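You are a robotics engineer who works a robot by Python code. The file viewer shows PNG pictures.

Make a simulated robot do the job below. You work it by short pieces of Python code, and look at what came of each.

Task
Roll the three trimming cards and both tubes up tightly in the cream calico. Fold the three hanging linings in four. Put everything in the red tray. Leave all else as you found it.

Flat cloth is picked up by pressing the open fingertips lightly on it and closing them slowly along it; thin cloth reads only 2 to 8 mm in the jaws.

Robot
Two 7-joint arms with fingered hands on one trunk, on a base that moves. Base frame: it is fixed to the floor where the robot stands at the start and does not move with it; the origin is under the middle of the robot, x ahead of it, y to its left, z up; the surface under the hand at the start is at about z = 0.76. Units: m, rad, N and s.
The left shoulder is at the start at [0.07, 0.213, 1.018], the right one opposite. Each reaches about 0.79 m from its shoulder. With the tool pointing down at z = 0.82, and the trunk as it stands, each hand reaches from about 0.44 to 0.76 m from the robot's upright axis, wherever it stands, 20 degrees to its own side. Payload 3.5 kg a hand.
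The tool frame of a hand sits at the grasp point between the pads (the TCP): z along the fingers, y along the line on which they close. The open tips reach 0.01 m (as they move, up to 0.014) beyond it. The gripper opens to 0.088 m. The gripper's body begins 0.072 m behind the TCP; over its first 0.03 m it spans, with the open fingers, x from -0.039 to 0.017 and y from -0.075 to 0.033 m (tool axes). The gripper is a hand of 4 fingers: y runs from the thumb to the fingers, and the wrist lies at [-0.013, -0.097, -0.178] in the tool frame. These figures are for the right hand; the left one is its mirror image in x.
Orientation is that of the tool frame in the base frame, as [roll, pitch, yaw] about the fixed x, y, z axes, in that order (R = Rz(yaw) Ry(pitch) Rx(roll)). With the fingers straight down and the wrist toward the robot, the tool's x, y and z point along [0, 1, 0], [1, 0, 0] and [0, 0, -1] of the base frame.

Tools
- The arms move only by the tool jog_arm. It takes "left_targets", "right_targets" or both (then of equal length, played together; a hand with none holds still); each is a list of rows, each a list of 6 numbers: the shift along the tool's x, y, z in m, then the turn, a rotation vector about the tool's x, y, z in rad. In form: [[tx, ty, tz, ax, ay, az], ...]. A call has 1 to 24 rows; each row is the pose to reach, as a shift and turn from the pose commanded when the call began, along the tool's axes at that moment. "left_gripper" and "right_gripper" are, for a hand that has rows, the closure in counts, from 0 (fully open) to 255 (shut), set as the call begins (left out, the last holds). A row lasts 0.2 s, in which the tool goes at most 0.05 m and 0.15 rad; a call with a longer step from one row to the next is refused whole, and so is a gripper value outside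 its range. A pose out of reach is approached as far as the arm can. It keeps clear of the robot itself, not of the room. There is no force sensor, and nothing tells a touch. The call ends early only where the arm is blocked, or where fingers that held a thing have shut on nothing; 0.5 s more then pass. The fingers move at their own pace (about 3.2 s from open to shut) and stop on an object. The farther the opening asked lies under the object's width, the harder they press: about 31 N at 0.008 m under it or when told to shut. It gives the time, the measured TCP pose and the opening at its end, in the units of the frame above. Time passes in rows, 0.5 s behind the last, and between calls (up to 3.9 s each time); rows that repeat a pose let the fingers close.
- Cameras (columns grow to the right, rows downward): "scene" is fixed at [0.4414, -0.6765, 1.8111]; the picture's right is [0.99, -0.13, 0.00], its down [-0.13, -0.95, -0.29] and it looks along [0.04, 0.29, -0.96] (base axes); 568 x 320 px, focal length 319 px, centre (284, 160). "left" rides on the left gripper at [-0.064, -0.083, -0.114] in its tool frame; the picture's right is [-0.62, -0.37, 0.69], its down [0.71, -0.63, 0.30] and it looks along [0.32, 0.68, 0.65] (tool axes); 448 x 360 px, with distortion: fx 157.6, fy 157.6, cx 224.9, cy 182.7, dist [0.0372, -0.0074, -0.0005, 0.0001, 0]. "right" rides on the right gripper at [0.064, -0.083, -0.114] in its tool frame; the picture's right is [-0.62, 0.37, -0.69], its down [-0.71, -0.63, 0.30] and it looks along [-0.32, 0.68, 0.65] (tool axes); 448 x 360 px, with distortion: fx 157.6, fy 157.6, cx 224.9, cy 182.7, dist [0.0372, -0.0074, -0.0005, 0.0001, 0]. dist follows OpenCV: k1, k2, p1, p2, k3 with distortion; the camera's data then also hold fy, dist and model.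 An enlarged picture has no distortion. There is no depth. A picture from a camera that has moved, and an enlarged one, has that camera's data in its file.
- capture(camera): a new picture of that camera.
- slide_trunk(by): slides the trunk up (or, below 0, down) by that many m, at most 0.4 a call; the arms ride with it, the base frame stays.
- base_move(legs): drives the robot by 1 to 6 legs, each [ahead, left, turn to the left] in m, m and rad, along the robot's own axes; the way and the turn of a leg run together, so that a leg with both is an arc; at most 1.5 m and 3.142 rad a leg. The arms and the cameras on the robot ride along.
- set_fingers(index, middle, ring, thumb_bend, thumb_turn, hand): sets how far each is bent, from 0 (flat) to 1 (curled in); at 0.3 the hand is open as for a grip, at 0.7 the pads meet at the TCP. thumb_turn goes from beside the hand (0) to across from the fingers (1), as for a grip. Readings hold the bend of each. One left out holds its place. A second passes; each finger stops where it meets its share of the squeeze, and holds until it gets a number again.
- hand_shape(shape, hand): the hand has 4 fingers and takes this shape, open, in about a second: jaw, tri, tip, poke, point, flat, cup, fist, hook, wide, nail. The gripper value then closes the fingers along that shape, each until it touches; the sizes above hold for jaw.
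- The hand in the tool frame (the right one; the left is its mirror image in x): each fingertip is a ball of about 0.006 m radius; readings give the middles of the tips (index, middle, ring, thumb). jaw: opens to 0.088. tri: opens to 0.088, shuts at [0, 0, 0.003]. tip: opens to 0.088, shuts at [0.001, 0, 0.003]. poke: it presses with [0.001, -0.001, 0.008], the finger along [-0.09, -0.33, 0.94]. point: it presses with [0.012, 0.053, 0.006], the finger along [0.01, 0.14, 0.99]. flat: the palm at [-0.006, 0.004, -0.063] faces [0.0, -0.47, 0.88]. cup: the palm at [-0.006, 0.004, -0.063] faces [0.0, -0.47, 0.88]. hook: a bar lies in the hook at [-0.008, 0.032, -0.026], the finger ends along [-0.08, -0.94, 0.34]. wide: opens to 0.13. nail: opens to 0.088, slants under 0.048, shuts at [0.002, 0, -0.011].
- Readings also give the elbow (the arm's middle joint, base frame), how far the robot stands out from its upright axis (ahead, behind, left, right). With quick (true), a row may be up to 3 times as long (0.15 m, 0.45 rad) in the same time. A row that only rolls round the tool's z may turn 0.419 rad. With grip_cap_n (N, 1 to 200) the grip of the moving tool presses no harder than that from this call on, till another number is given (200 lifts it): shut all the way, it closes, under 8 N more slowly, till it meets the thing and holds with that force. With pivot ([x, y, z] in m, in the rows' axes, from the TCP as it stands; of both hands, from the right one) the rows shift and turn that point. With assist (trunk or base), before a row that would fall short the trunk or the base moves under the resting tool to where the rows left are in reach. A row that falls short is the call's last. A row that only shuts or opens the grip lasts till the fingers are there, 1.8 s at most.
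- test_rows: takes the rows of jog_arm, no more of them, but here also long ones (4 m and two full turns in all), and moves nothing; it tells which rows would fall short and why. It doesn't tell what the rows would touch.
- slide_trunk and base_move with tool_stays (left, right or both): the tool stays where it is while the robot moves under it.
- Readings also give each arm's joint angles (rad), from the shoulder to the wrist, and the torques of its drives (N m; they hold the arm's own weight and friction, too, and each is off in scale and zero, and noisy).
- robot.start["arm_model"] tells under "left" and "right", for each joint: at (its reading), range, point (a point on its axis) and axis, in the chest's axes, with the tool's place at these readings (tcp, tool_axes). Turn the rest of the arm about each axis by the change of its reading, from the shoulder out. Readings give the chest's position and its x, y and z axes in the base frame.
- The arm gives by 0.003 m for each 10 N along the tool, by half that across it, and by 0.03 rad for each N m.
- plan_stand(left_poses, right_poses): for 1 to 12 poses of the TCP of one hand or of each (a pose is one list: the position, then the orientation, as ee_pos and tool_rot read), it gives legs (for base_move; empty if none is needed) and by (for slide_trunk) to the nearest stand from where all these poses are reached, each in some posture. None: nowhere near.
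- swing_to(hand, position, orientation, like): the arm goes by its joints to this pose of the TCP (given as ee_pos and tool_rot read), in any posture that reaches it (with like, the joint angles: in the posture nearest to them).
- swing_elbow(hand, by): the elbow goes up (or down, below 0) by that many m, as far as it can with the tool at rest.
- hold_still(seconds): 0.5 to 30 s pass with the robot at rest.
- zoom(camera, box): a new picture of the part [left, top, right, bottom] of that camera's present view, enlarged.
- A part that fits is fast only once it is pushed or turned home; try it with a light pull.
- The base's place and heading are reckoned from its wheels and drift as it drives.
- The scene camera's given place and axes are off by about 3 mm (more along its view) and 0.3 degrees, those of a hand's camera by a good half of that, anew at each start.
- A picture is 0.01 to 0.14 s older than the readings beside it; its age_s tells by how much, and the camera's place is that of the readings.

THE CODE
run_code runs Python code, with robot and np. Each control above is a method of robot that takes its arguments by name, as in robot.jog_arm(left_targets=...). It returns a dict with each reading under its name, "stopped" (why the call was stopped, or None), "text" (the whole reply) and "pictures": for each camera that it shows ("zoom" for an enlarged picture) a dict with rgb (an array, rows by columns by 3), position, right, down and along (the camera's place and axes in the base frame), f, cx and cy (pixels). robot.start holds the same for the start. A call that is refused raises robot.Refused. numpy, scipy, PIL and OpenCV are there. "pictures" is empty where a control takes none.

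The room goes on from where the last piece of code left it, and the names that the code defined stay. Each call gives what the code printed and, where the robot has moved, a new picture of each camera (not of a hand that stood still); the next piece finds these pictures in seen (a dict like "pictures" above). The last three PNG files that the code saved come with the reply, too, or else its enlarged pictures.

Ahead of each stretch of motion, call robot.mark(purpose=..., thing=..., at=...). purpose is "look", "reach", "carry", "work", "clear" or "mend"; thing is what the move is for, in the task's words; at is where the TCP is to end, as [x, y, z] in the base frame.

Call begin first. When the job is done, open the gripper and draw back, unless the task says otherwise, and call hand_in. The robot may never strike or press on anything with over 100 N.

Request:
begin()

```text
The code runs in /workdir/runs/start0.
time_s: 0.0
left_ee_pos: [0.4542, -0.0229, 0.933]
left_tool_rot: [3.138, -0.002, 1.567]
left_finger_gap: 0.0876
left_shape: jaw
left_bend: [0.3, 0.3, 0.3, 0.3, 0.97]
left_fingertips: [[-0.0043, 0.0485, 0.0015], [0.0095, 0.0507, 0.0031], [0.0233, 0.0503, -0.0007], [0.0001, -0.0502, 0.0009]]
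left_joint angles: [2.615, -0.026, 1.025, 1.929, 0.923, -0.188, 0.332]
left_joint torques: [9.28, 5.2, 1.99, -4.97, 0.2, 0.42, -0.02]
left_elbow: [0.2309, 0.1809, 1.2649]
right_ee_pos: [0.3417, -0.447, 0.8935]
right_tool_rot: [-3.14, -0.009, 1.566]
right_finger_gap: 0.0876
right_shape: jaw
right_bend: [0.3, 0.3, 0.3, 0.3, 0.97]
right_fingertips: [[0.0046, 0.0492, 0.0025], [-0.0087, 0.0493, 0.0029], [-0.0232, 0.0505, 0.0005], [-0.0001, -0.0499, 0.001]]
right_joint angles: [2.649, 0.136, -1.307, 2.22, -1.061, -0.157, -0.761]
right_joint torques: [7.35, -6.5, -2.15, -3.61, -0.7, 0.23, 0.02]
right_elbow: [0.213, -0.281, 1.268]
trunk travel left (down, up): [-0.581, 0.259]
robot x, y, heading: [-0.0006, -0.0027, -0.001]
stands out: [0.52, 0.26, 0.27, 0.51]
chest position: [0.0022, -0.0012, 1.0174]
chest axes: [[1.0, 0.0, -0.0023], [0.0001, 1.0, 0.0014], [0.0023, -0.0014, 1.0]]
at 0 s; pictures: scene, right, left
```

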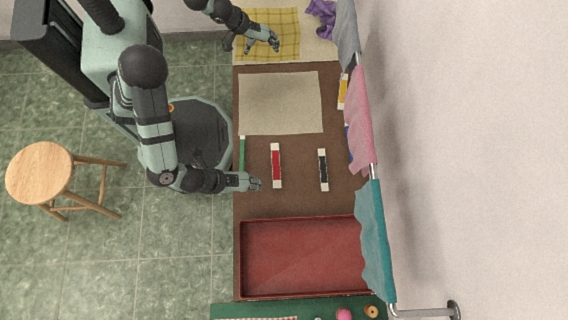

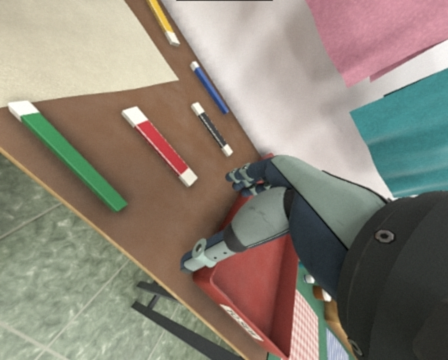

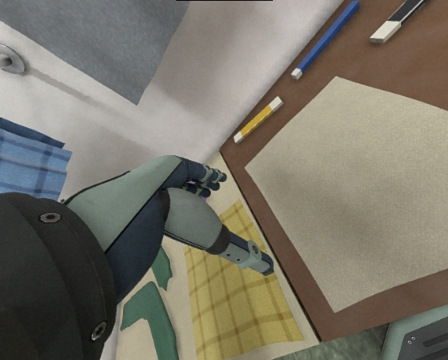

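```python
import numpy as np, cv2, json
from PIL import Image
print(robot.start.keys())
for k,v in robot.start['pictures'].items():
    print(k, {a:(b if a!='rgb' else b.shape) for a,b in v.items()})
print(robot.start['arm_model'])
z1=robot.zoom(camera='scene', box=[200,0,420,170])
z2=robot.zoom(camera='scene', box=[200,120,420,320])
print(z1['text']); print({a:(b if a!='rgb' else b.shape) for a,b in z1['pictures']['zoom'].items()})
```

```text
dict_keys(['stopped', 'text', 'time_s', 'left_ee_pos', 'left_tool_rot', 'left_finger_gap', 'left_shape', 'left_bend', 'left_fingertips', 'left_joint angles', 'left_joint torques', 'left_elbow', 'right_ee_pos', 'right_tool_rot', 'right_finger_gap', 'right_shape', 'right_bend', 'right_fingertips', 'right_joint angles', 'right_joint torques', 'right_elbow', 'trunk travel left (down, up)', 'robot x, y, heading', 'stands out', 'chest position', 'chest axes', 'pictures', 'arm_model'])
scene {'position': array([ 0.4414, -0.6765,  1.8111]), 'right': array([ 0.9912, -0.1323,  0.    ]), 'down': array([-0.1264, -0.9473, -0.2943]), 'along': array([ 0.0389,  0.2917, -0.9557]), 'f': 319.3, 'cx': 284.0, 'cy': 160.0, 'age_s': 0.041, 'rgb': (320, 568, 3)}
right {'position': array([ 0.2587, -0.3822,  1.0087]), 'right': array([ 0.3668, -0.6275,  0.6868]), 'down': array([-0.6346, -0.7086, -0.3084]), 'along': array([ 0.6802, -0.3227, -0.6581]), 'f': 157.6, 'cx': 224.9, 'cy': 182.7, 'fy': 157.6, 'dist': array([ 0.0372, -0.0074, -0.0005,  0.0001,  0.    ]), 'model': 'radial', 'age_s': 0.05, 'rgb': (360, 448, 3)}
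left {'position': array([ 0.3699, -0.0861,  1.0475]), 'right': array([-0.3681, -0.6173, -0.6953]), 'down': array([-0.6263,  0.7174, -0.3052]), 'along': array([ 0.6871,  0.3232, -0.6507]), 'f': 157.6, 'cx': 224.9, 'cy': 182.7, 'fy': 157.6, 'dist': array([ 0.0372, -0.0074, -0.0005,  0.0001,  0.    ]), 'model': 'radial', 'age_s': 0.051, 'rgb': (360, 448, 3)}
{'left': {'at': [2.61538, -0.02583, 1.02521, 1.92807, 0.9238, -0.18832, 0.33214], 'range': [[-1.15192, 2.96706], [-0.40143, 2.56563], [-2.56563, 2.56563], [0.03491, 2.51327], [-1.46608, 1.46608], [-2.00713, 2.00713], [-3.00197, 3.00197]], 'point': [[0.0677, 0.1468, 0.0001], [0.0677, 0.2143, 0.0], [0.1119, 0.2121, 0.0766], [0.2279, 0.1823, 0.2474], [0.2981, -0.0025, 0.1434], [0.3515, -0.0072, 0.0948], [0.385, -0.0073, 0.0512]], 'axis': [[0.0, -1.0, 0.0014], [-0.8658, 0.0007, 0.5003], [-0.5001, 0.0246, -0.8656], [0.7468, 0.5182, -0.4168], [0.6218, -0.322, 0.7139], [-0.2622, -0.9446, -0.1977], [-0.6086, 0.0028, 0.7935]], 'slides': [False, False, False, False, False, False, False], 'tcp': [0.4498, -0.0203, -0.0822], 'tool_axes': [[0.0036, 1.0, -0.0008], [1.0, -0.0036, 0.0085], [0.0085, -0.0008, -1.0]]}, 'right': {'at': [2.64958, 0.13701, -1.30795, 2.22023, -1.06116, -0.15725, -0.76096], 'range': [[-1.15192, 2.96706], [-0.40143, 2.56563], [-2.56563, 2.56563], [0.03491, 2.51327], [-1.46608, 1.46608], [-2.00713, 2.00713], [-3.00197, 3.00197]], 'point': [[0.0677, -0.144, 0.0005], [0.0677, -0.2115, 0.0006], [0.1089, -0.2234, 0.078], [0.21, -0.2791, 0.2518], [0.1907, -0.4497, 0.1087], [0.2403, -0.4575, 0.0567], [0.2735, -0.4574, 0.0128]], 'axis': [[0.0, -1.0, 0.0014], [0.8825, -0.0007, -0.4703], [0.4659, -0.1353, 0.8744], [0.8689, 0.2568, -0.4232], [-0.4722, 0.6865, -0.553], [-0.5536, -0.7191, -0.42], [0.6036, 0.001, -0.7973]], 'slides':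 [False, False, False, False, False, False, False], 'tcp': [0.3377, -0.4445, -0.1208], 'tool_axes': [[0.0053, 1.0, 0.0052], [1.0, -0.0053, 0.0022], [0.0022, 0.0052, -1.0]]}}
1.88 times; it has an f, cx and cy of its own
{'position': array([ 0.4414, -0.6765,  1.8111]), 'right': array([ 0.9912, -0.1323,  0.    ]), 'down': array([-0.1264, -0.9473, -0.2943]), 'along': array([ 0.0389,  0.2917, -0.9557]), 'f': 601.0, 'cx': 235.1, 'cy': 301.2, 'age_s': 0.041, 'rgb': (320, 568, 3)}
at 0 s; pictures: 002_zoom.png, 003_zoom.png
```

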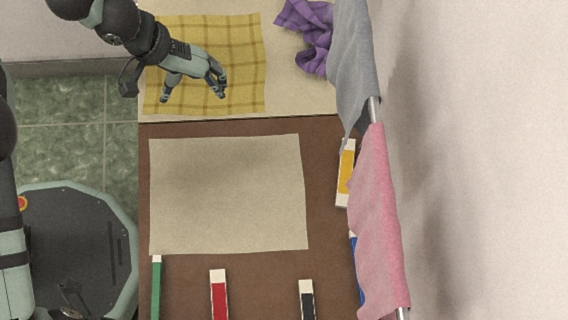

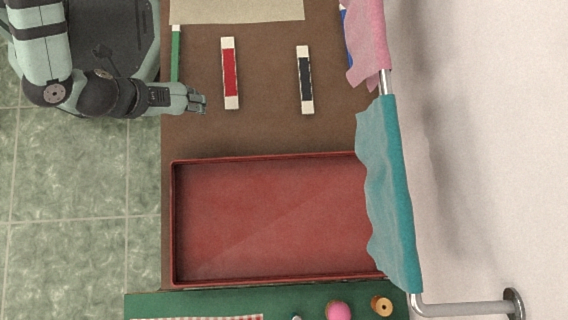

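```python
from scipy.spatial.transform import Rotation as Rot
def ray(p,u,v):
    if 'dist' in p and p['dist'] is not None:
        K=np.array([[p['f'],0,p['cx']],[0,p.get('fy',p['f']),p['cy']],[0,0,1]])
        xy=cv2.undistortPoints(np.array([[[u,v]]],float),K,np.array(p['dist'],float))[0,0]
    else:
        xy=np.array([(u-p['cx'])/p['f'],(v-p['cy'])/p['f']])
    d=p['right']*xy[0]+p['down']*xy[1]+p['along']
    return np.array(p['position']), d/np.linalg.norm(d)
def onz(p,u,v,z=0.76):
    o,d=ray(p,u,v); return o+d*(z-o[2])/d[2]
def onx(p,u,v,x):
    o,d=ray(p,u,v); return o+d*(x-o[0])/d[0]
def proj(p,X):
    X=np.asarray(X,float)-p['position']
    x,y,z=X@p['right'],X@p['down'],X@p['along']
    x,y=x/z,y/z
    if 'dist' in p and p['dist'] is not None:
        k1,k2,p1,p2,k3=p['dist']; r2=x*x+y*y
        s=1+k1*r2+k2*r2*r2+k3*r2**3
        x,y=x*s+2*p1*x*y+p2*(r2+2*x*x), y*s+p1*(r2+2*y*y)+2*p2*x*y
    return np.array([p['f']*x+p['cx'],p.get('fy',p['f'])*y+p['cy']]).T
def tri(obs):
    A=np.zeros((3,3));b=np.zeros(3);R=[]
    for p,u,v in obs:
        o,d=ray(p,u,v);M=np.eye(3)-np.outer(d,d);A+=M;b+=M@o;R.append((M,o))
    X=np.linalg.solve(A,b)
    return X,[float(np.linalg.norm(M@(X-o))) for M,o in R]
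def save(img,name,s=1):
    im=Image.fromarray(np.asarray(img).astype(np.uint8))
    if s!=1: im=im.resize((int(im.width*s),int(im.height*s)),Image.BICUBIC)
    im.save(name)
def zoom(cam,box,name=None,s=2):
    p=robot.zoom(camera=cam,box=box)['pictures']['zoom']
    if name: save(p['rgb'],name,s)
    return p
np.set_printoptions(precision=4,suppress=True)
S0=robot.start['pictures']
za=zoom('scene',[225,55,385,145],'a.png')
zb=zoom('scene',[225,120,385,210],'b.png')
zc=zoom('scene',[300,0,460,90],'c.png')
```

```text
at 0 s; pictures: a.png, b.png, c.png
```

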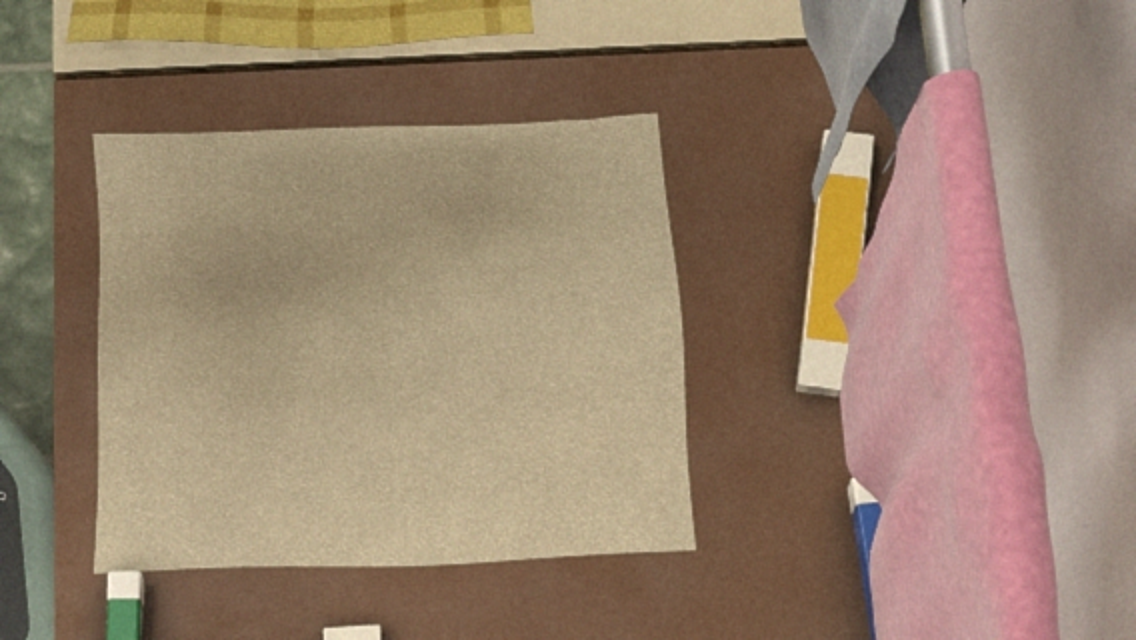

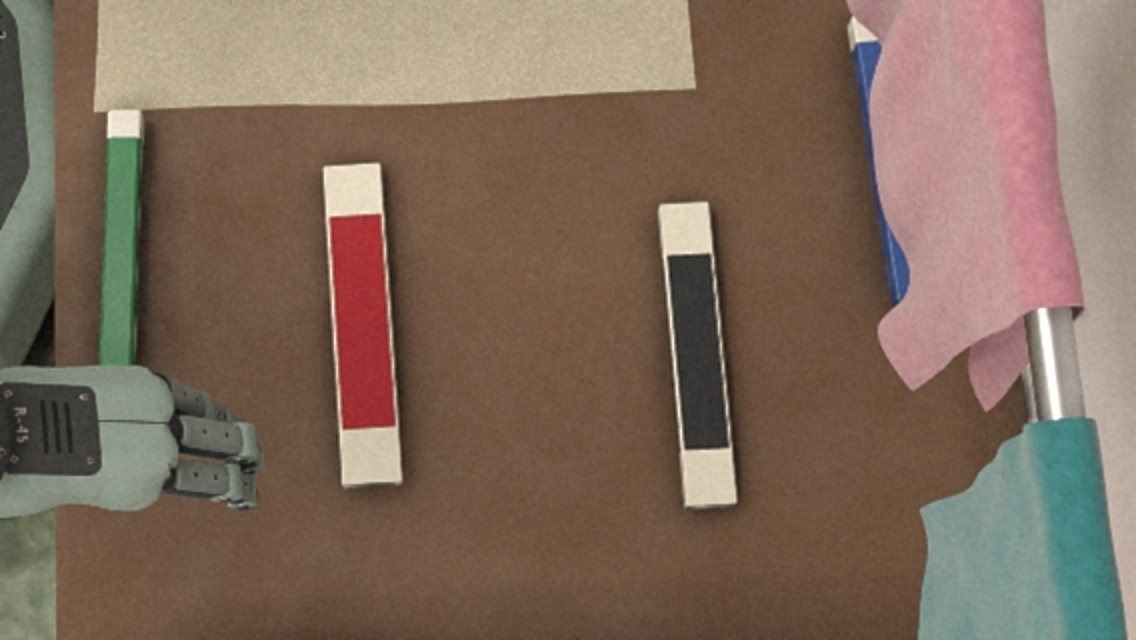

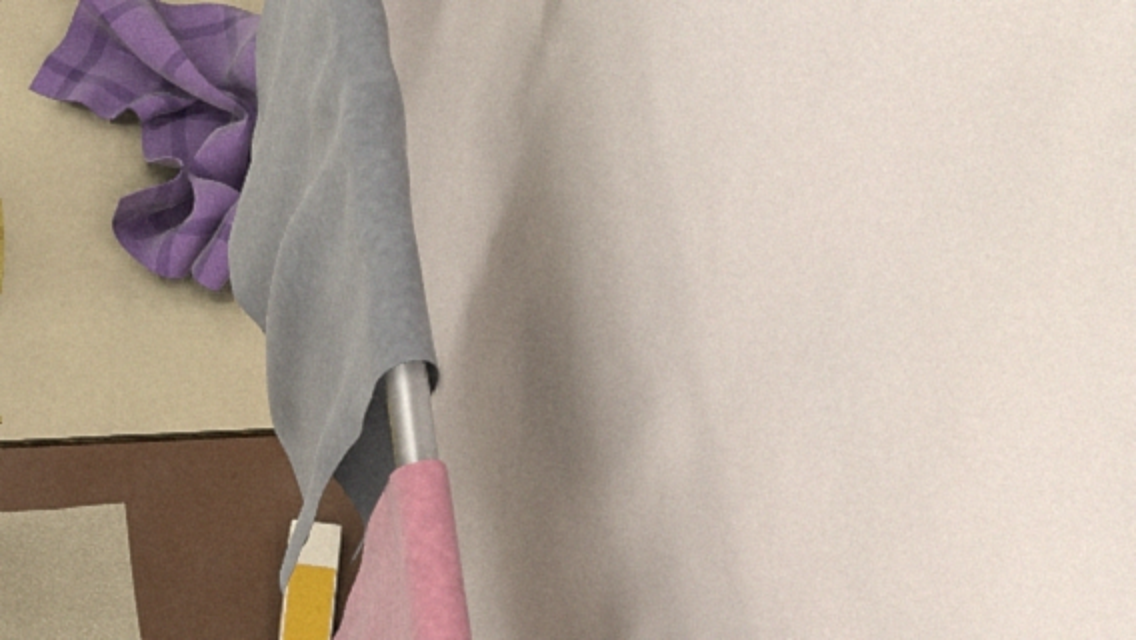

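```python
save(S0['right']['rgb'],'a.png',2.5)
save(S0['left']['rgb'],'b.png',2.5)
save(S0['scene']['rgb'],'c.png',2.5)
```

```text
at 0 s; pictures: a.png, b.png, c.png
```

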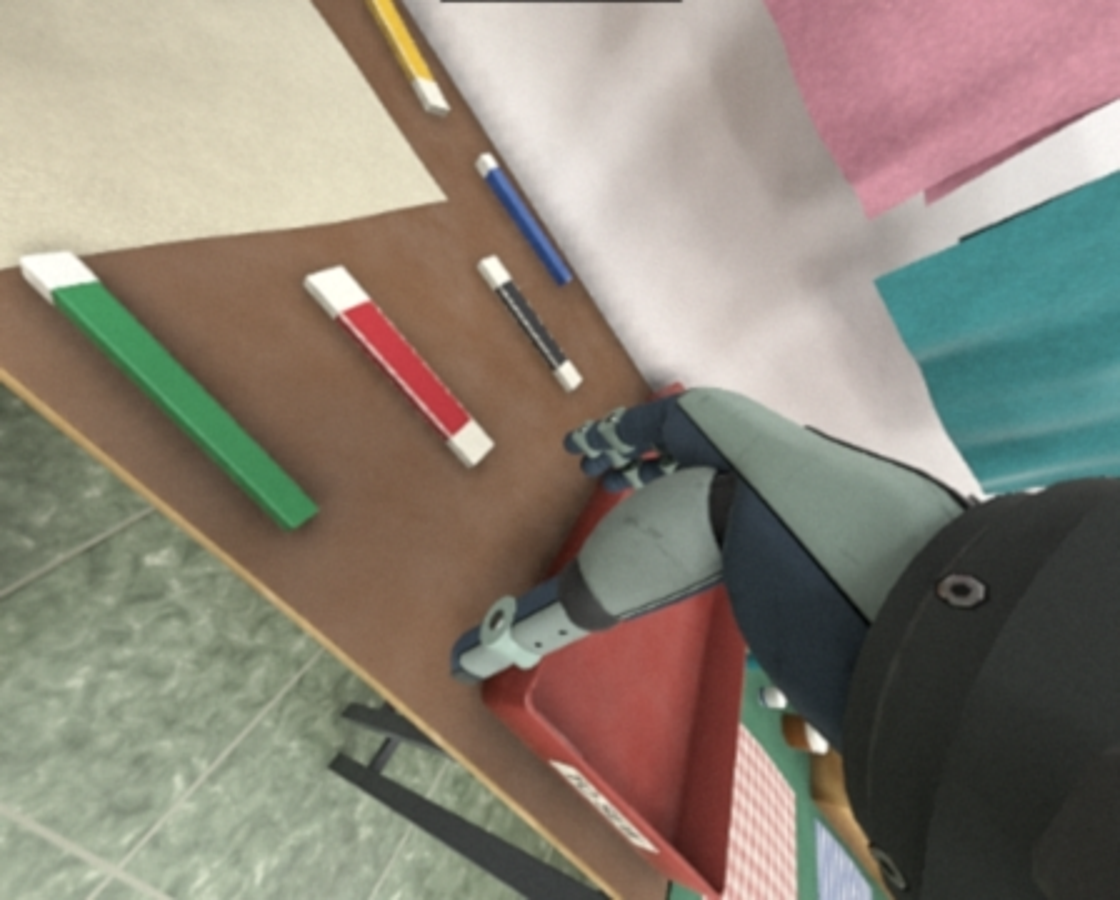

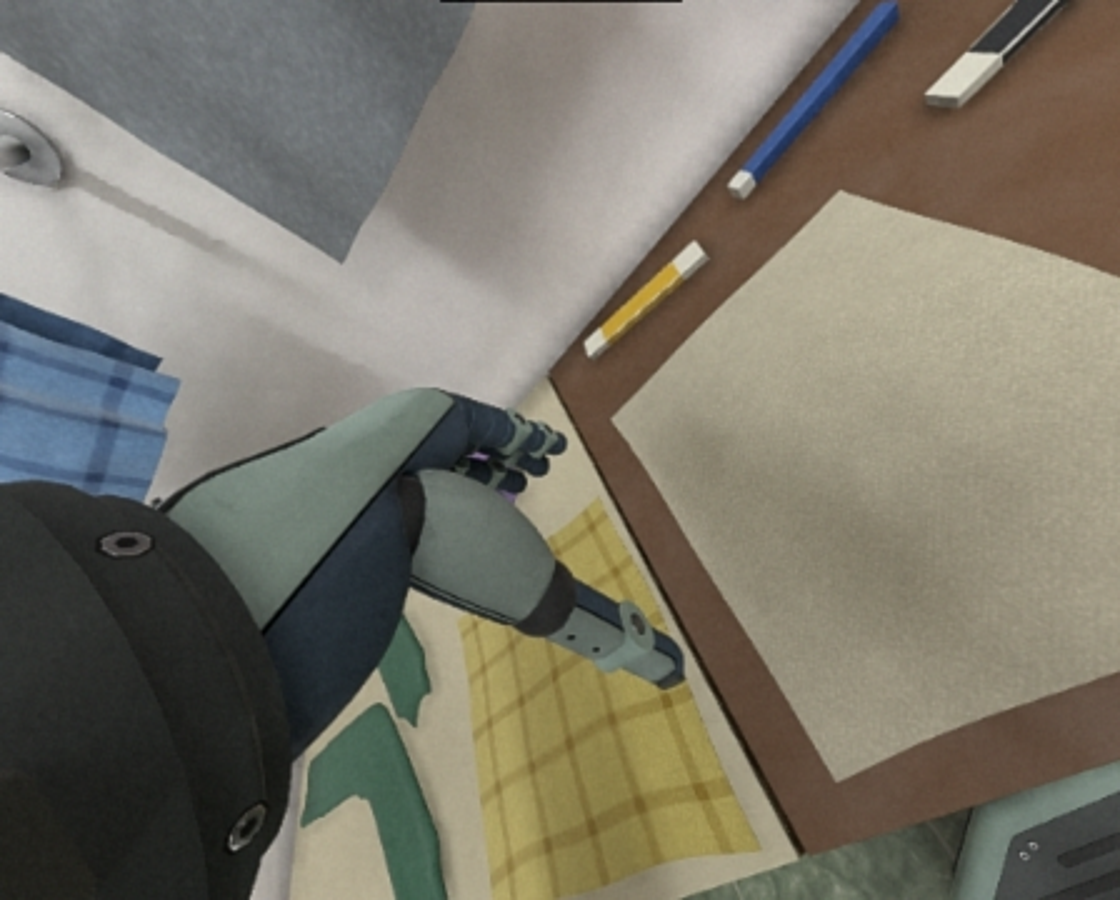

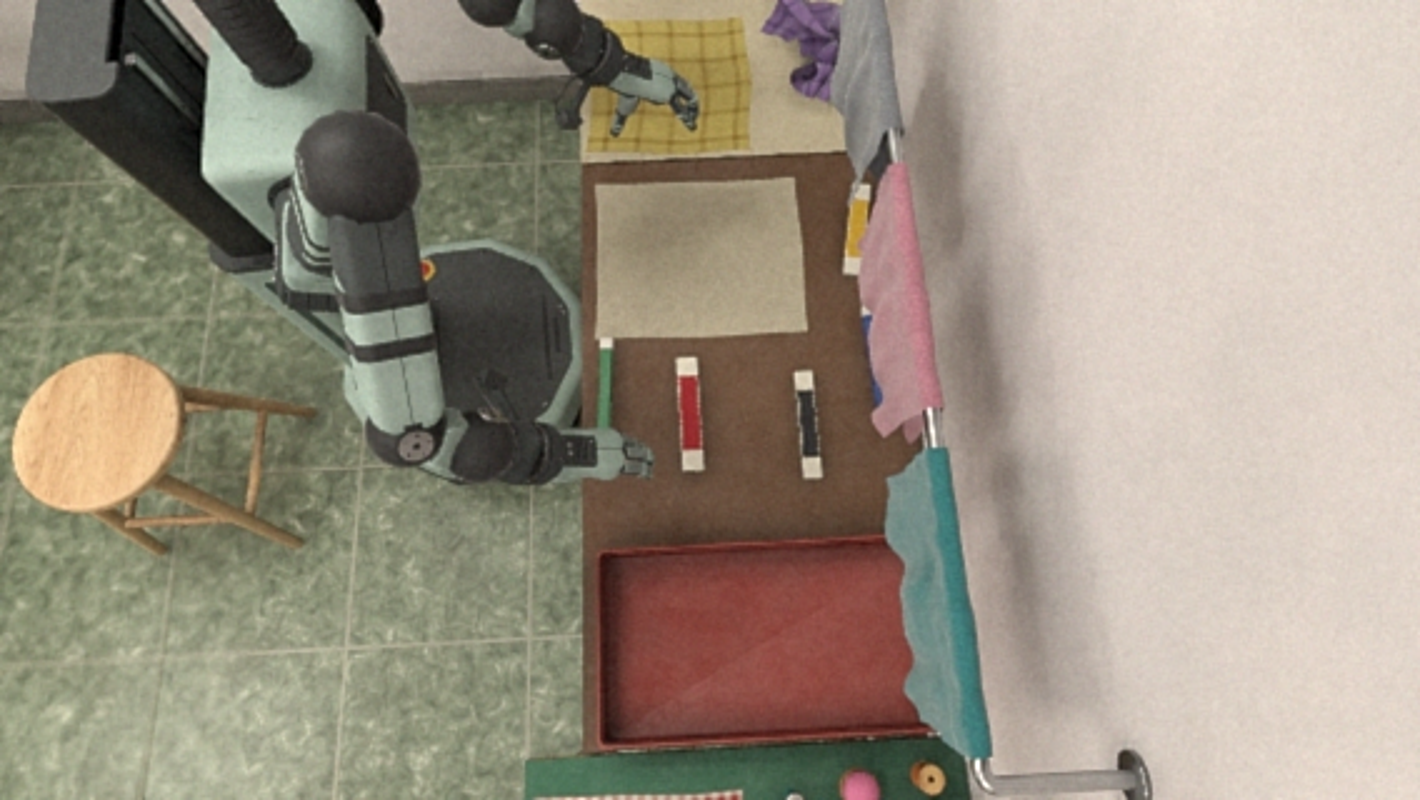

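```python
R0,L0,C0=S0['right'],S0['left'],S0['scene']
# calico corners
print('FR',tri([(za,695/2,549/2),(R0,447/2.5,201/2.5),(L0,841/2.5,190/2.5)]))
print('FL',tri([(za,657/2,113/2),(L0,611/2.5,418/2.5)]))
print('NL',tri([(za,93/2,134/2),(L0,837/2.5,782/2.5)]))
for n,(u,v) in dict(NL=(93,134),FL=(657,113),FR=(695,549),NR=(94,573),tabNL=(56,80),tabFL=(800,46),tabN2=(55,600)).items(): print(n,onz(za,u/2,v/2))
for n,(u,v) in dict(tray_NL=(600,553),tray_NR=(600,747),tray_far=(885,537),tray_far2=(930,735),tabNR=(584,752)).items(): print(n,onz(C0,u/2.5,v/2.5,0.76),onz(C0,u/2.5,v/2.5,0.81))
print('tableFL',onz(L0,549/2.5,377/2.5), onz(L0,860/2.5,0), onz(R0,652/2.5,388/2.5),onz(R0,405/2.5,0))
print('pink corner',tri([(zb,912/2,390/2),(R0,871/2.5,220/2.5)]), tri([(zb,988/2,411/2),(R0,926/2.5,204/2.5)]))
print('teal corner',tri([(zb,920/2,508/2),(R0,875/2.5,280/2.5)]))
print('grey corner',tri([(za,815/2,198/2),(L0,342/2.5,264/2.5)]))
zl1=zoom('left',[0,0,224,180],'a.png',2)
zl2=zoom('left',[0,90,150,210],'b.png',2)
zr1=zoom('right',[224,0,448,200],'c.png',2)
```

```text
FR (array([ 0.6354, -0.2664,  0.755 ]), [0.0034409591766105976, 0.003355819249242264, 0.0008004708001774913])
FL (array([ 0.659 , -0.016 ,  0.7537]), [0.0036501500642384336, 0.0036501500642386097])
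NL (array([0.3547, 0.0296, 0.7188]), [0.00011505472014607418, 0.0001150547201460348])
NL [0.3581 0.003  0.76  ]
FL [ 0.656  -0.0239  0.76  ]
FR [ 0.6342 -0.272   0.76  ]
NR [ 0.3361 -0.2452  0.76  ]
tabNL [0.3415 0.0384 0.76  ]
tabFL [0.7387 0.0065 0.76  ]
tabN2 [ 0.3157 -0.2569  0.76  ]
tray_NL [ 0.3148 -0.5432  0.76  ] [ 0.3208 -0.5495  0.81  ]
tray_NR [ 0.2933 -0.7753  0.76  ] [ 0.3004 -0.7706  0.81  ]
tray_far [ 0.6864 -0.5719  0.76  ] [ 0.6747 -0.5769  0.81  ]
tray_far2 [ 0.6937 -0.8151  0.76  ] [ 0.6817 -0.8085  0.81  ]
tabNR [ 0.2736 -0.7783  0.76  ] [ 0.2816 -0.7735  0.81  ]
tableFL [0.7897 0.015  0.76  ] [ 0.7633 -0.4105  0.76  ] [ 0.7432 -0.5718  0.76  ] [ 0.7952 -0.0771  0.76  ]
pink corner (array([ 0.6446, -0.4964,  1.0213]), [0.0018736728209016043, 0.0018736728209017407]) (array([ 0.6621, -0.5128,  1.05  ]), [0.002802159485490691, 0.002802159485490734])
teal corner (array([ 0.6416, -0.5377,  1.0109]), [0.0015824739080972769, 0.0015824739080971162])
grey corner (array([ 0.6639, -0.0977,  0.9763]), [0.09707008693038541, 0.09707008693038537])
at 0 s; pictures: a.png, b.png, c.png
```

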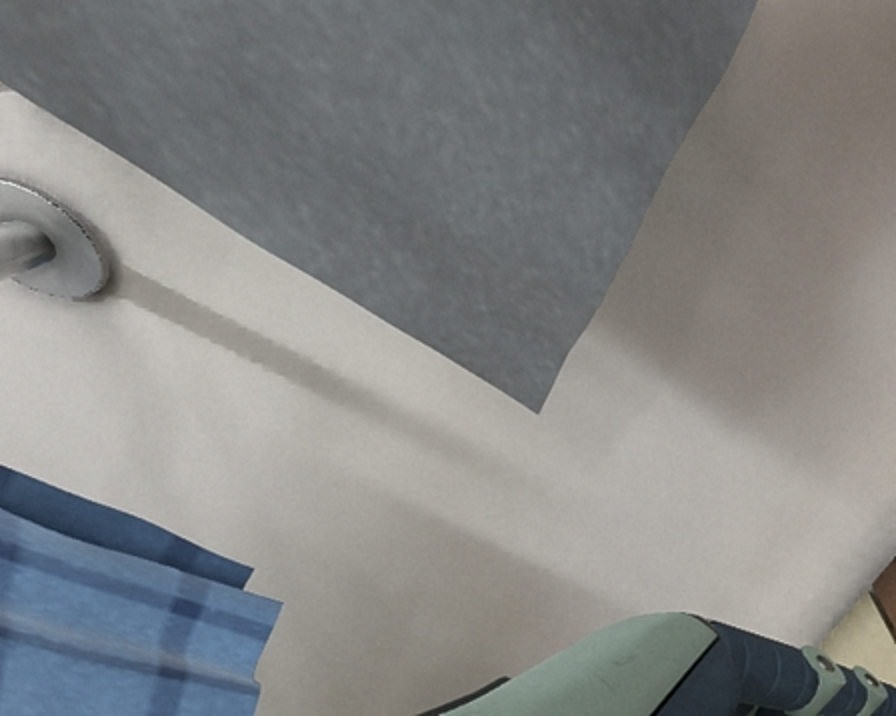

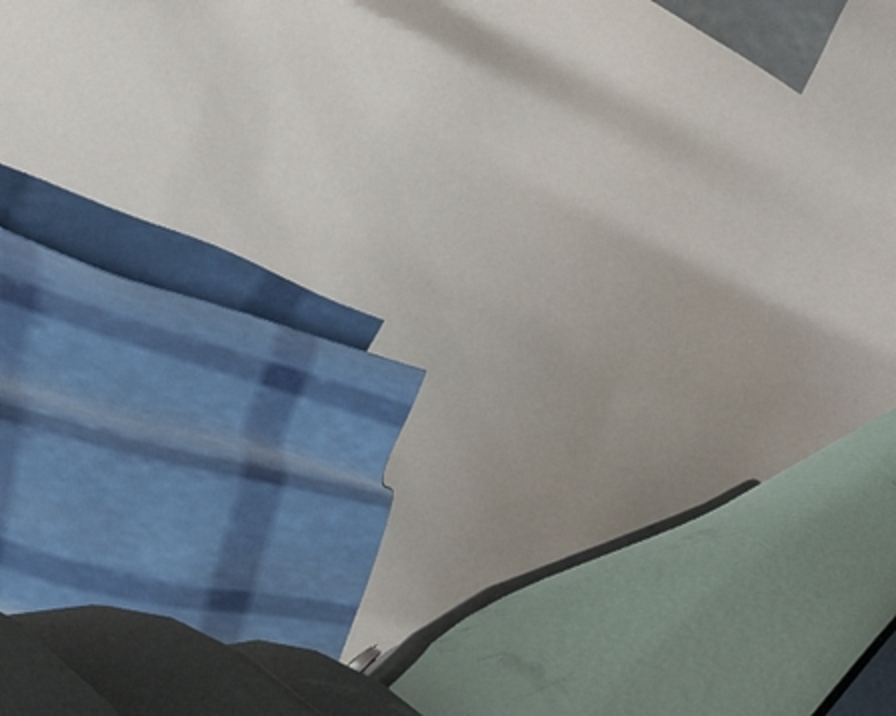

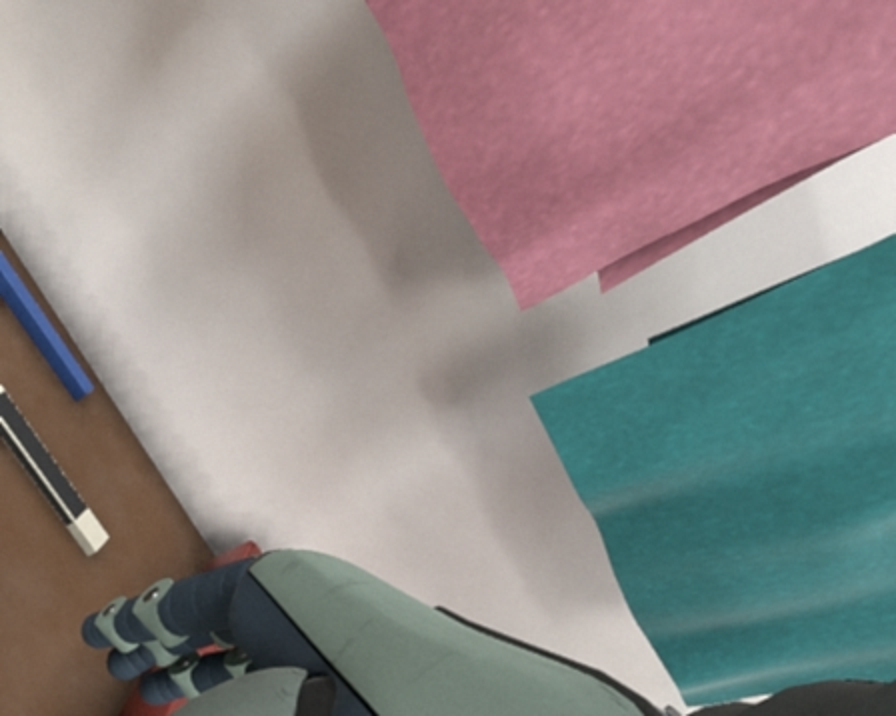

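```python
zr2=zoom('right',[0,85,140,225],'a.png',2.5)
zr3=zoom('right',[110,90,240,200],'b.png',2.5)
zl3=zoom('left',[215,0,400,160],'c.png',2.5)
```

```text
at 0 s; pictures: a.png, b.png, c.png
```

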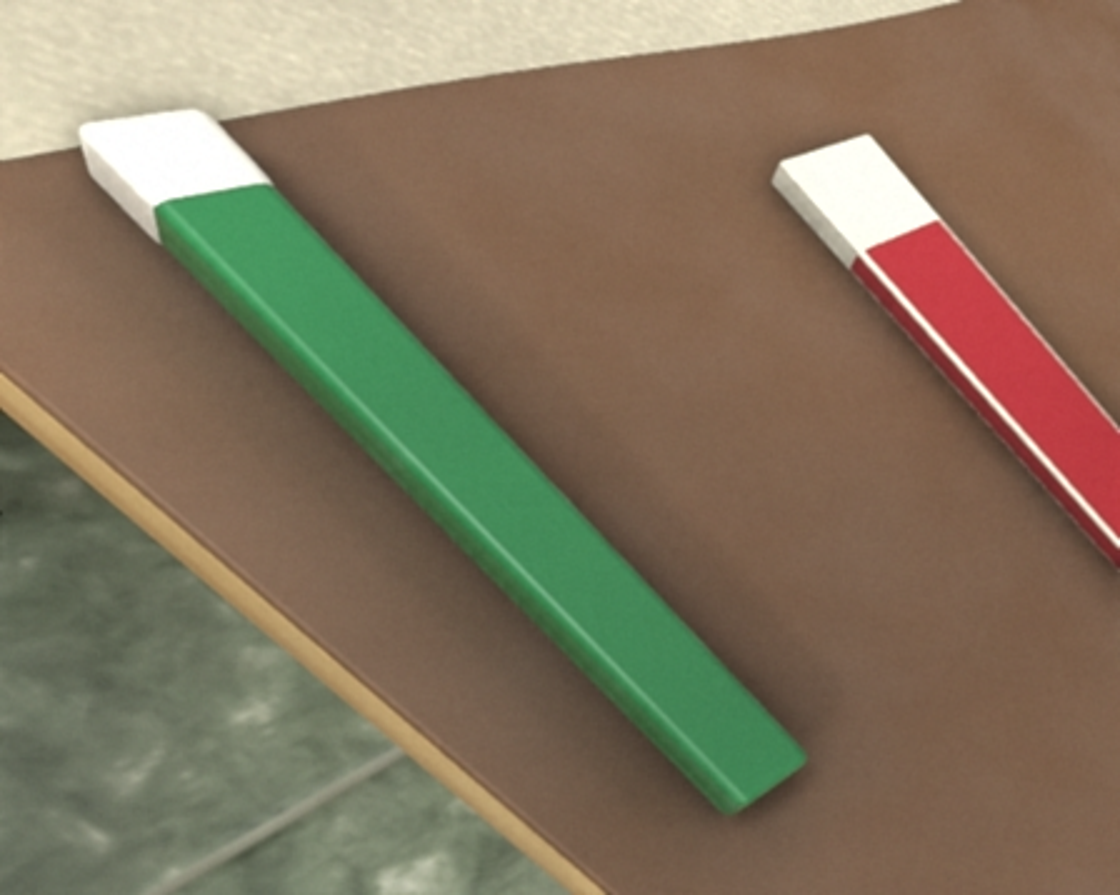

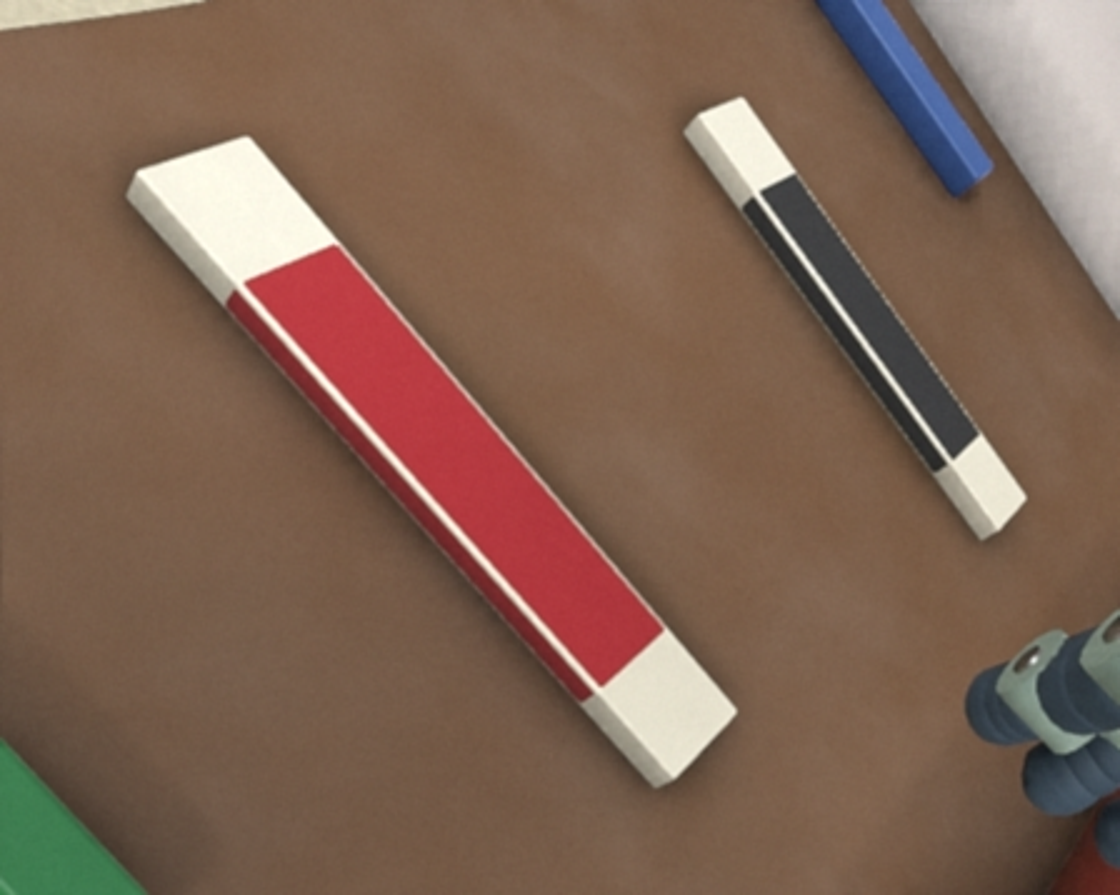

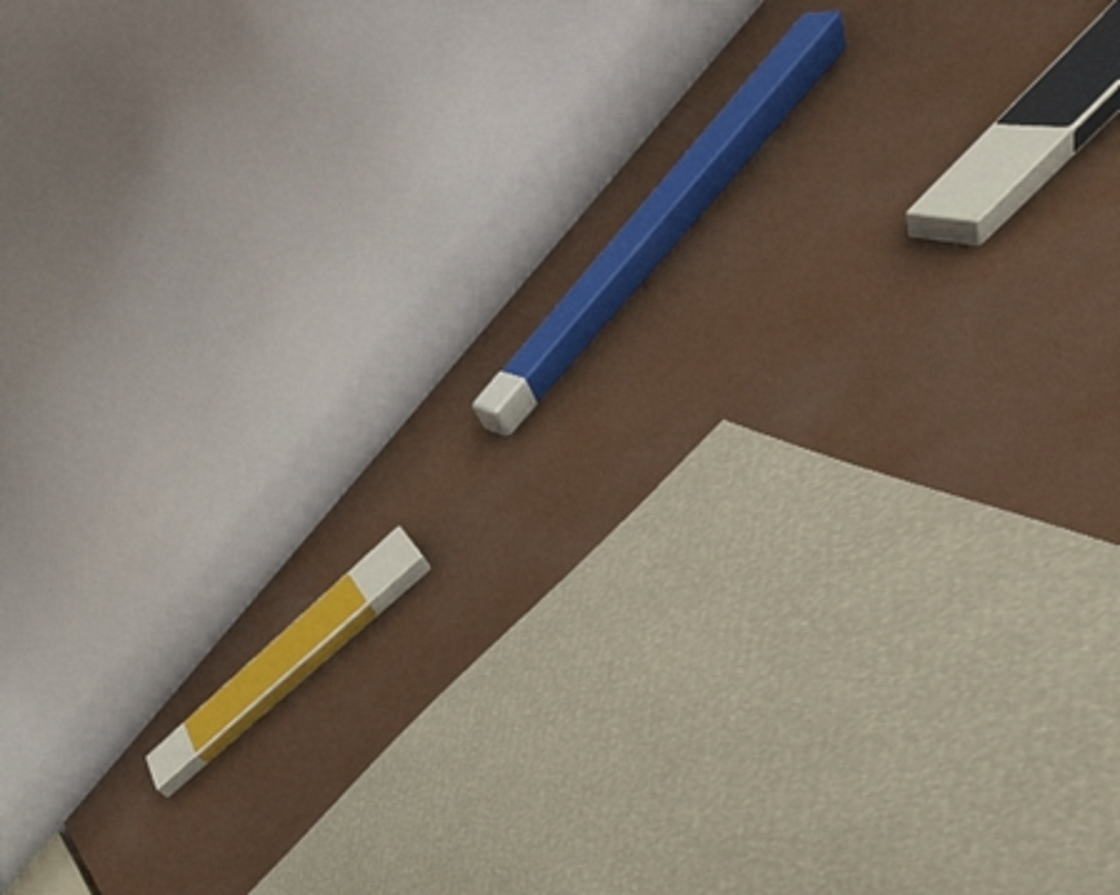

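```python
def P(p,uv,z,s=2.5): return onz(p,uv[0]/s,uv[1]/s,z)
def hgt(p,top,bot,z0=0.757,s=2.5):
    b=P(p,bot,z0,s); o,d=ray(p,top[0]/s,top[1]/s)
    t=((b-o)[:2]@d[:2])/(d[:2]@d[:2]); return (o+t*d)[2]-z0
print('h green',hgt(zr2,(160,206),(162,243)),hgt(zr2,(82,128),(90,170)))
print('h red',hgt(zr3,(136,173),(127,193)),hgt(zr3,(672,778),(658,788)))
print('h black',hgt(zr3,(698,115),(684,131)),hgt(zl3,(980,220),(981,246)),hgt(zl3,(906,213),(908,237)))
print('h blue',hgt(zl3,(526,377),(538,400)),hgt(zl3,(838,11),(846,45)))
print('h yellow',hgt(zl3,(421,555),(430,567)),hgt(zl3,(157,786),(166,798)))
def quad(p,pts,z,s=2.5):
    Q=np.array([P(p,q,z,s) for q in pts])
    a=(Q[0]+Q[1])/2;b=(Q[2]+Q[3])/2
    d=a-b
    return dict(c=Q.mean(0),L=np.linalg.norm(d).round(4),w=((np.linalg.norm(Q[0]-Q[1])+np.linalg.norm(Q[2]-Q[3]))/2).round(4),yaw=np.degrees(np.arctan2(-d[0],d[1])).round(1))
print('green R',quad(zr2,[(80,126),(207,108),(808,760),(738,812)],0.773))
print('red R',quad(zr3,[(136,173),(248,135),(738,711),(672,778)],0.767))
print('red S',quad(zb,[(323,166),(380,162),(402,482),(342,486)],0.767,2))
print('black R',quad(zr3,[(698,115),(742,96),(1028,497),(997,532)],0.767))
print('black S',quad(zb,[(659,205),(709,201),(737,502),(685,507)],0.767,2))
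print('blue L',quad(zl3,[(495,412),(473,404),(805,13),(838,11)],0.773))
print('yellow L',quad(zl3,[(157,786),(146,757),(400,526),(421,555)],0.767))
print('yellow S',quad(za,[(824,129),(874,134),(846,394),(797,388)],0.767,2))
print('blue R',P(zr3,(966,192),0.773),P(zr3,(993,170),0.773), 'blue S',P(zb,(854,17),0.773,2))
print('green S',P(zb,(108,111),0.773,2),P(zb,(140,110),0.773,2),P(zb,(99,362),0.773,2))
print('wall L',P(zl3,(62,825),0.757),P(zl3,(765,0),0.757),'wall R',P(zr3,(912,0),0.757),P(zr3,(1120,318),0.757))
print('edge R',P(zr2,(0,372),0.757),P(zr2,(610,893),0.757))
zd=zoom('scene',[330,230,490,320],'a.png')
ze=zoom('scene',[310,140,470,230],'b.png')
zf=zoom('scene',[225,205,405,310],'c.png')
```

```text
h green 0.011486339707557858 0.011701206455322244
h red 0.006670858484906006 0.006521814021507755
h black 0.007466813030147956 0.008693761503586805 0.00837034261208125
h blue 0.012339876535450878 0.012300715203390378
h yellow 0.008024934337096945 0.008904843443984345
green R {'c': array([ 0.34  , -0.3153,  0.773 ]), 'L': np.float64(0.1482), 'w': np.float64(0.0158), 'yaw': np.float64(-8.2)}
red R {'c': array([ 0.4513, -0.3624,  0.767 ]), 'L': np.float64(0.1581), 'w': np.float64(0.0278), 'yaw': np.float64(-4.1)}
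red S {'c': array([ 0.4543, -0.3722,  0.767 ]), 'L': np.float64(0.1601), 'w': np.float64(0.0281), 'yaw': np.float64(-3.7)}
black R {'c': array([ 0.6067, -0.3994,  0.767 ]), 'L': np.float64(0.1483), 'w': np.float64(0.0248), 'yaw': np.float64(-5.3)}
black S {'c': array([ 0.6113, -0.4082,  0.767 ]), 'L': np.float64(0.1495), 'w': np.float64(0.0245), 'yaw': np.float64(-4.7)}
blue L {'c': array([ 0.719 , -0.3158,  0.773 ]), 'L': np.float64(0.1485), 'w': np.float64(0.0141), 'yaw': np.float64(-3.0)}
yellow L {'c': array([ 0.7342, -0.1168,  0.767 ]), 'L': np.float64(0.1497), 'w': np.float64(0.0236), 'yaw': np.float64(-16.5)}
yellow S {'c': array([ 0.7318, -0.1255,  0.767 ]), 'L': np.float64(0.1516), 'w': np.float64(0.0256), 'yaw': np.float64(-16.1)}
blue R [ 0.6893 -0.3902  0.773 ] [ 0.7146 -0.391   0.773 ] blue S [ 0.7165 -0.2504  0.773 ]
green S [ 0.3443 -0.2512  0.773 ] [ 0.3599 -0.2528  0.773 ] [ 0.3283 -0.3777  0.773 ]
wall L [0.8045 0.0134 0.757 ] [ 0.767  -0.4159  0.757 ] wall R [ 0.7732 -0.3259  0.757 ] [ 0.7592 -0.4682  0.757 ]
edge R [ 0.3115 -0.2636  0.757 ] [ 0.3015 -0.3832  0.757 ]
at 0 s; pictures: a.png, b.png, c.png
```

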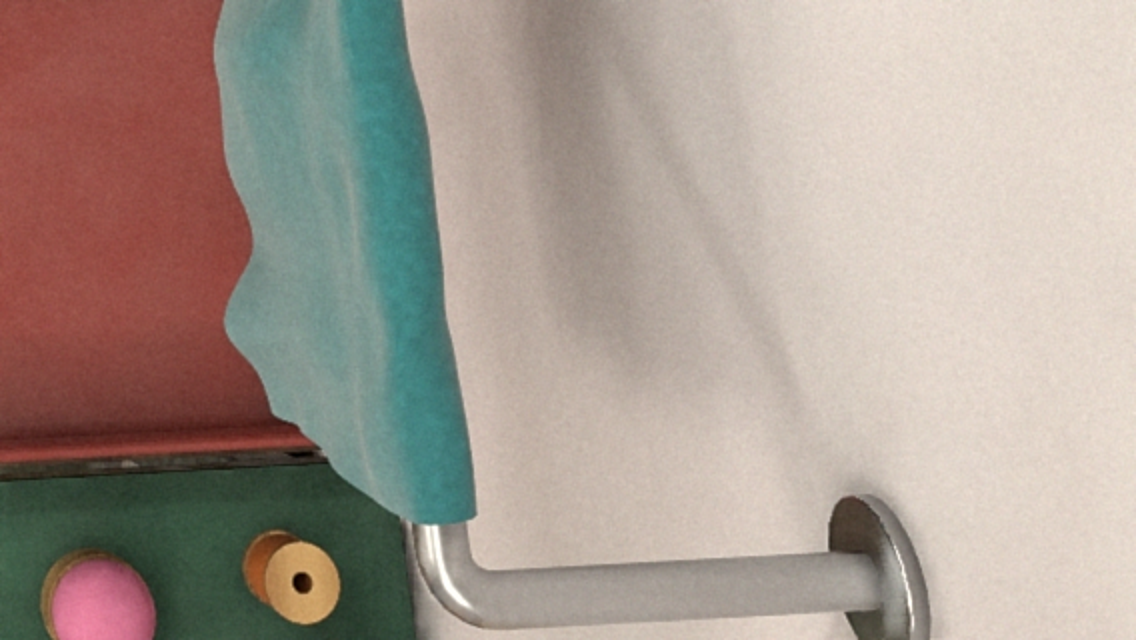

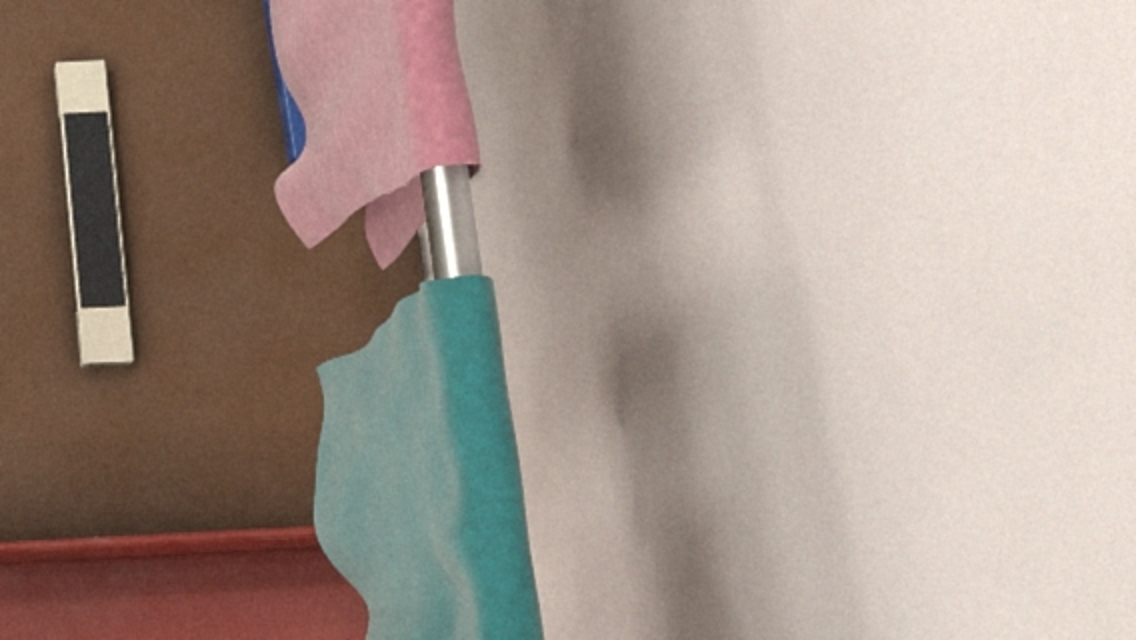

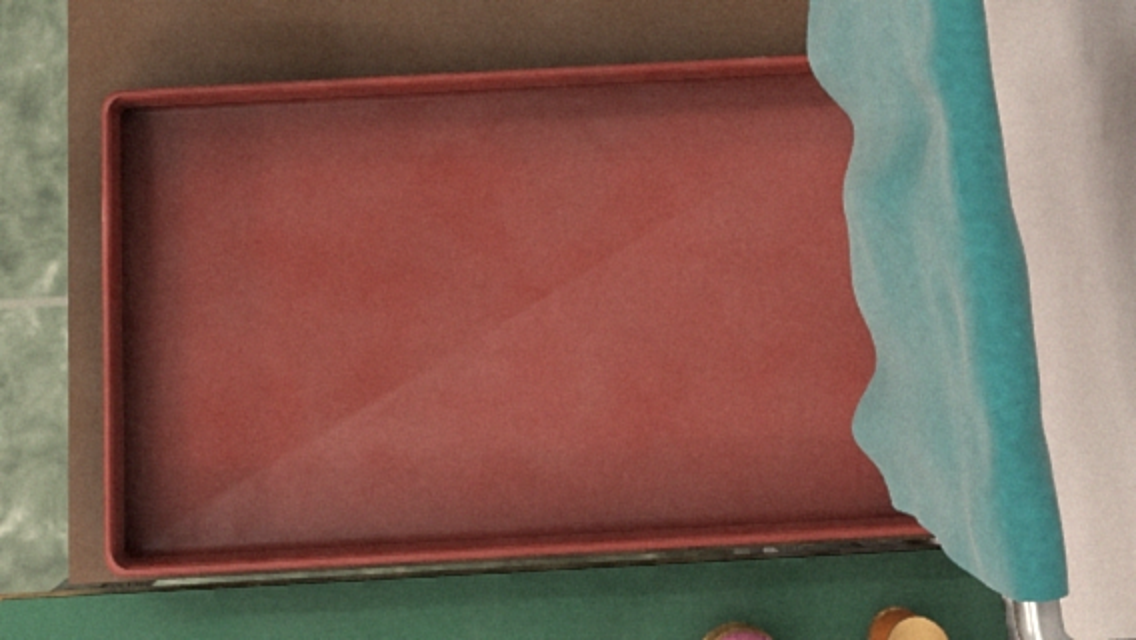

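```python
TH=np.radians(-4.9)
EU=np.array([np.cos(TH),np.sin(TH),0]);EV=np.array([-np.sin(TH),np.cos(TH),0]);EZ=np.array([0,0,1.])
RB=np.column_stack([EU,EV,EZ])
def B(X): return np.asarray(X)@RB     # base -> bench
def W(b): return RB@np.asarray(b,float)  # bench -> base
def onu(p,u,v,uu):
    o,d=ray(p,u,v); return o+d*(uu-o@EU)/(d@EU)
print('flange',B(onu(zd,885/2,580/2,0.80)),B(onu(zd,885/2,580/2,0.81)))
print('left flange',B(onu(zl1,45/2,238/2,0.80)))
zr_=B(onu(zd,885/2,580/2,0.80))[2]
for n,(p,u,v) in dict(teal_r=(zd,440,522),teal_l=(ze,458,277),pink_r=(ze,446,165),pink_l=(zc,420,461),grey_r=(zc,407,361)).items(): print(n,B(onz(p,u/2,v/2,zr_)))
print('stool feet',[B(onz(C0,u/2.5,v/2.5,0)) for u,v in [(316,412),(302,543),(163,552)]],'seat',B(onz(C0,100/2.5,432/2.5,0.62)),B(onz(C0,183/2.5,410/2.5,0.62)))
print('base front',B(onz(C0,581/2.5,330/2.5,0.2)),B(onz(C0,581/2.5,330/2.5,0.3)))
for n,(u,v) in dict(NL=(93,134),FL=(657,113),FR=(695,549),NR=(94,573),tabNL=(56,80),tabFL=(800,46),tabN2=(55,600)).items(): print(n,B(onz(za,u/2,v/2)))
print('grey corner',B(onu(L0,342/2.5,264/2.5,0.68)), 'grey r',B(onu(za,815/2,198/2,0.68)))
print('pink',B([0.6446,-0.4964,1.0213]),B([0.6621,-0.5128,1.05]),'teal',B([0.6416,-0.5377,1.0109]))
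print('teal back', B(onu(zr1,649/2,342/2,0.71)))
for n,(u,v) in dict(a=(110,97),b=(114,570),c=(805,60),d=(930,527)).items(): print('tray',B(onz(zf,u/2,v/2,0.81)))
print('tray far', B(onz(zr1,255/2,543/2,0.81)))
ztr=zoom('right',[170,240,320,360],'a.png',2.5)
zs=zoom('scene',[0,0,284,160],'b.png',2)
```

```text
flange [ 0.8    -0.7423  1.1817] [ 0.81   -0.7458  1.1609]
left flange [0.8    0.1411 1.1779]
teal_r [ 0.6893 -0.7235  1.1817]
teal_l [ 0.6879 -0.4915  1.1817]
pink_r [ 0.6888 -0.4582  1.1817]
pink_l [ 0.6878 -0.2251  1.1817]
grey_r [ 0.6879 -0.1877  1.1817]
stool feet [array([-0.4076, -0.065 ,  0.    ]), array([-0.409 , -0.3722,  0.    ]), array([-0.7183, -0.3777,  0.    ])] seat [-0.4273 -0.2772  0.62  ] [-0.3047 -0.2476  0.62  ]
base front [0.2487 0.0312 0.2   ] [ 0.2642 -0.0102  0.3   ]
NL [0.3566 0.0336 0.76  ]
FL [0.6556 0.0322 0.76  ]
FR [ 0.6552 -0.2169  0.76  ]
NR [ 0.3558 -0.2156  0.76  ]
tabNL [0.337  0.0674 0.76  ]
tabFL [0.7354 0.0696 0.76  ]
tabN2 [ 0.3365 -0.229   0.76  ]
grey corner [0.68   0.0556 1.0154] grey r [ 0.68   -0.1636  1.0014]
pink [ 0.6846 -0.4395  1.0213] [ 0.7035 -0.4544  1.05  ] teal [ 0.6852 -0.4809  1.0109]
teal back [ 0.71   -0.4884  1.0603]
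tray [ 0.3662 -0.5192  0.81  ]
tray [ 0.3666 -0.7414  0.81  ]
tray [ 0.7212 -0.5172  0.81  ]
tray [ 0.7561 -0.7408  0.81  ]
tray far [ 0.7625 -0.5092  0.81  ]
at 0 s; pictures: a.png, b.png
```

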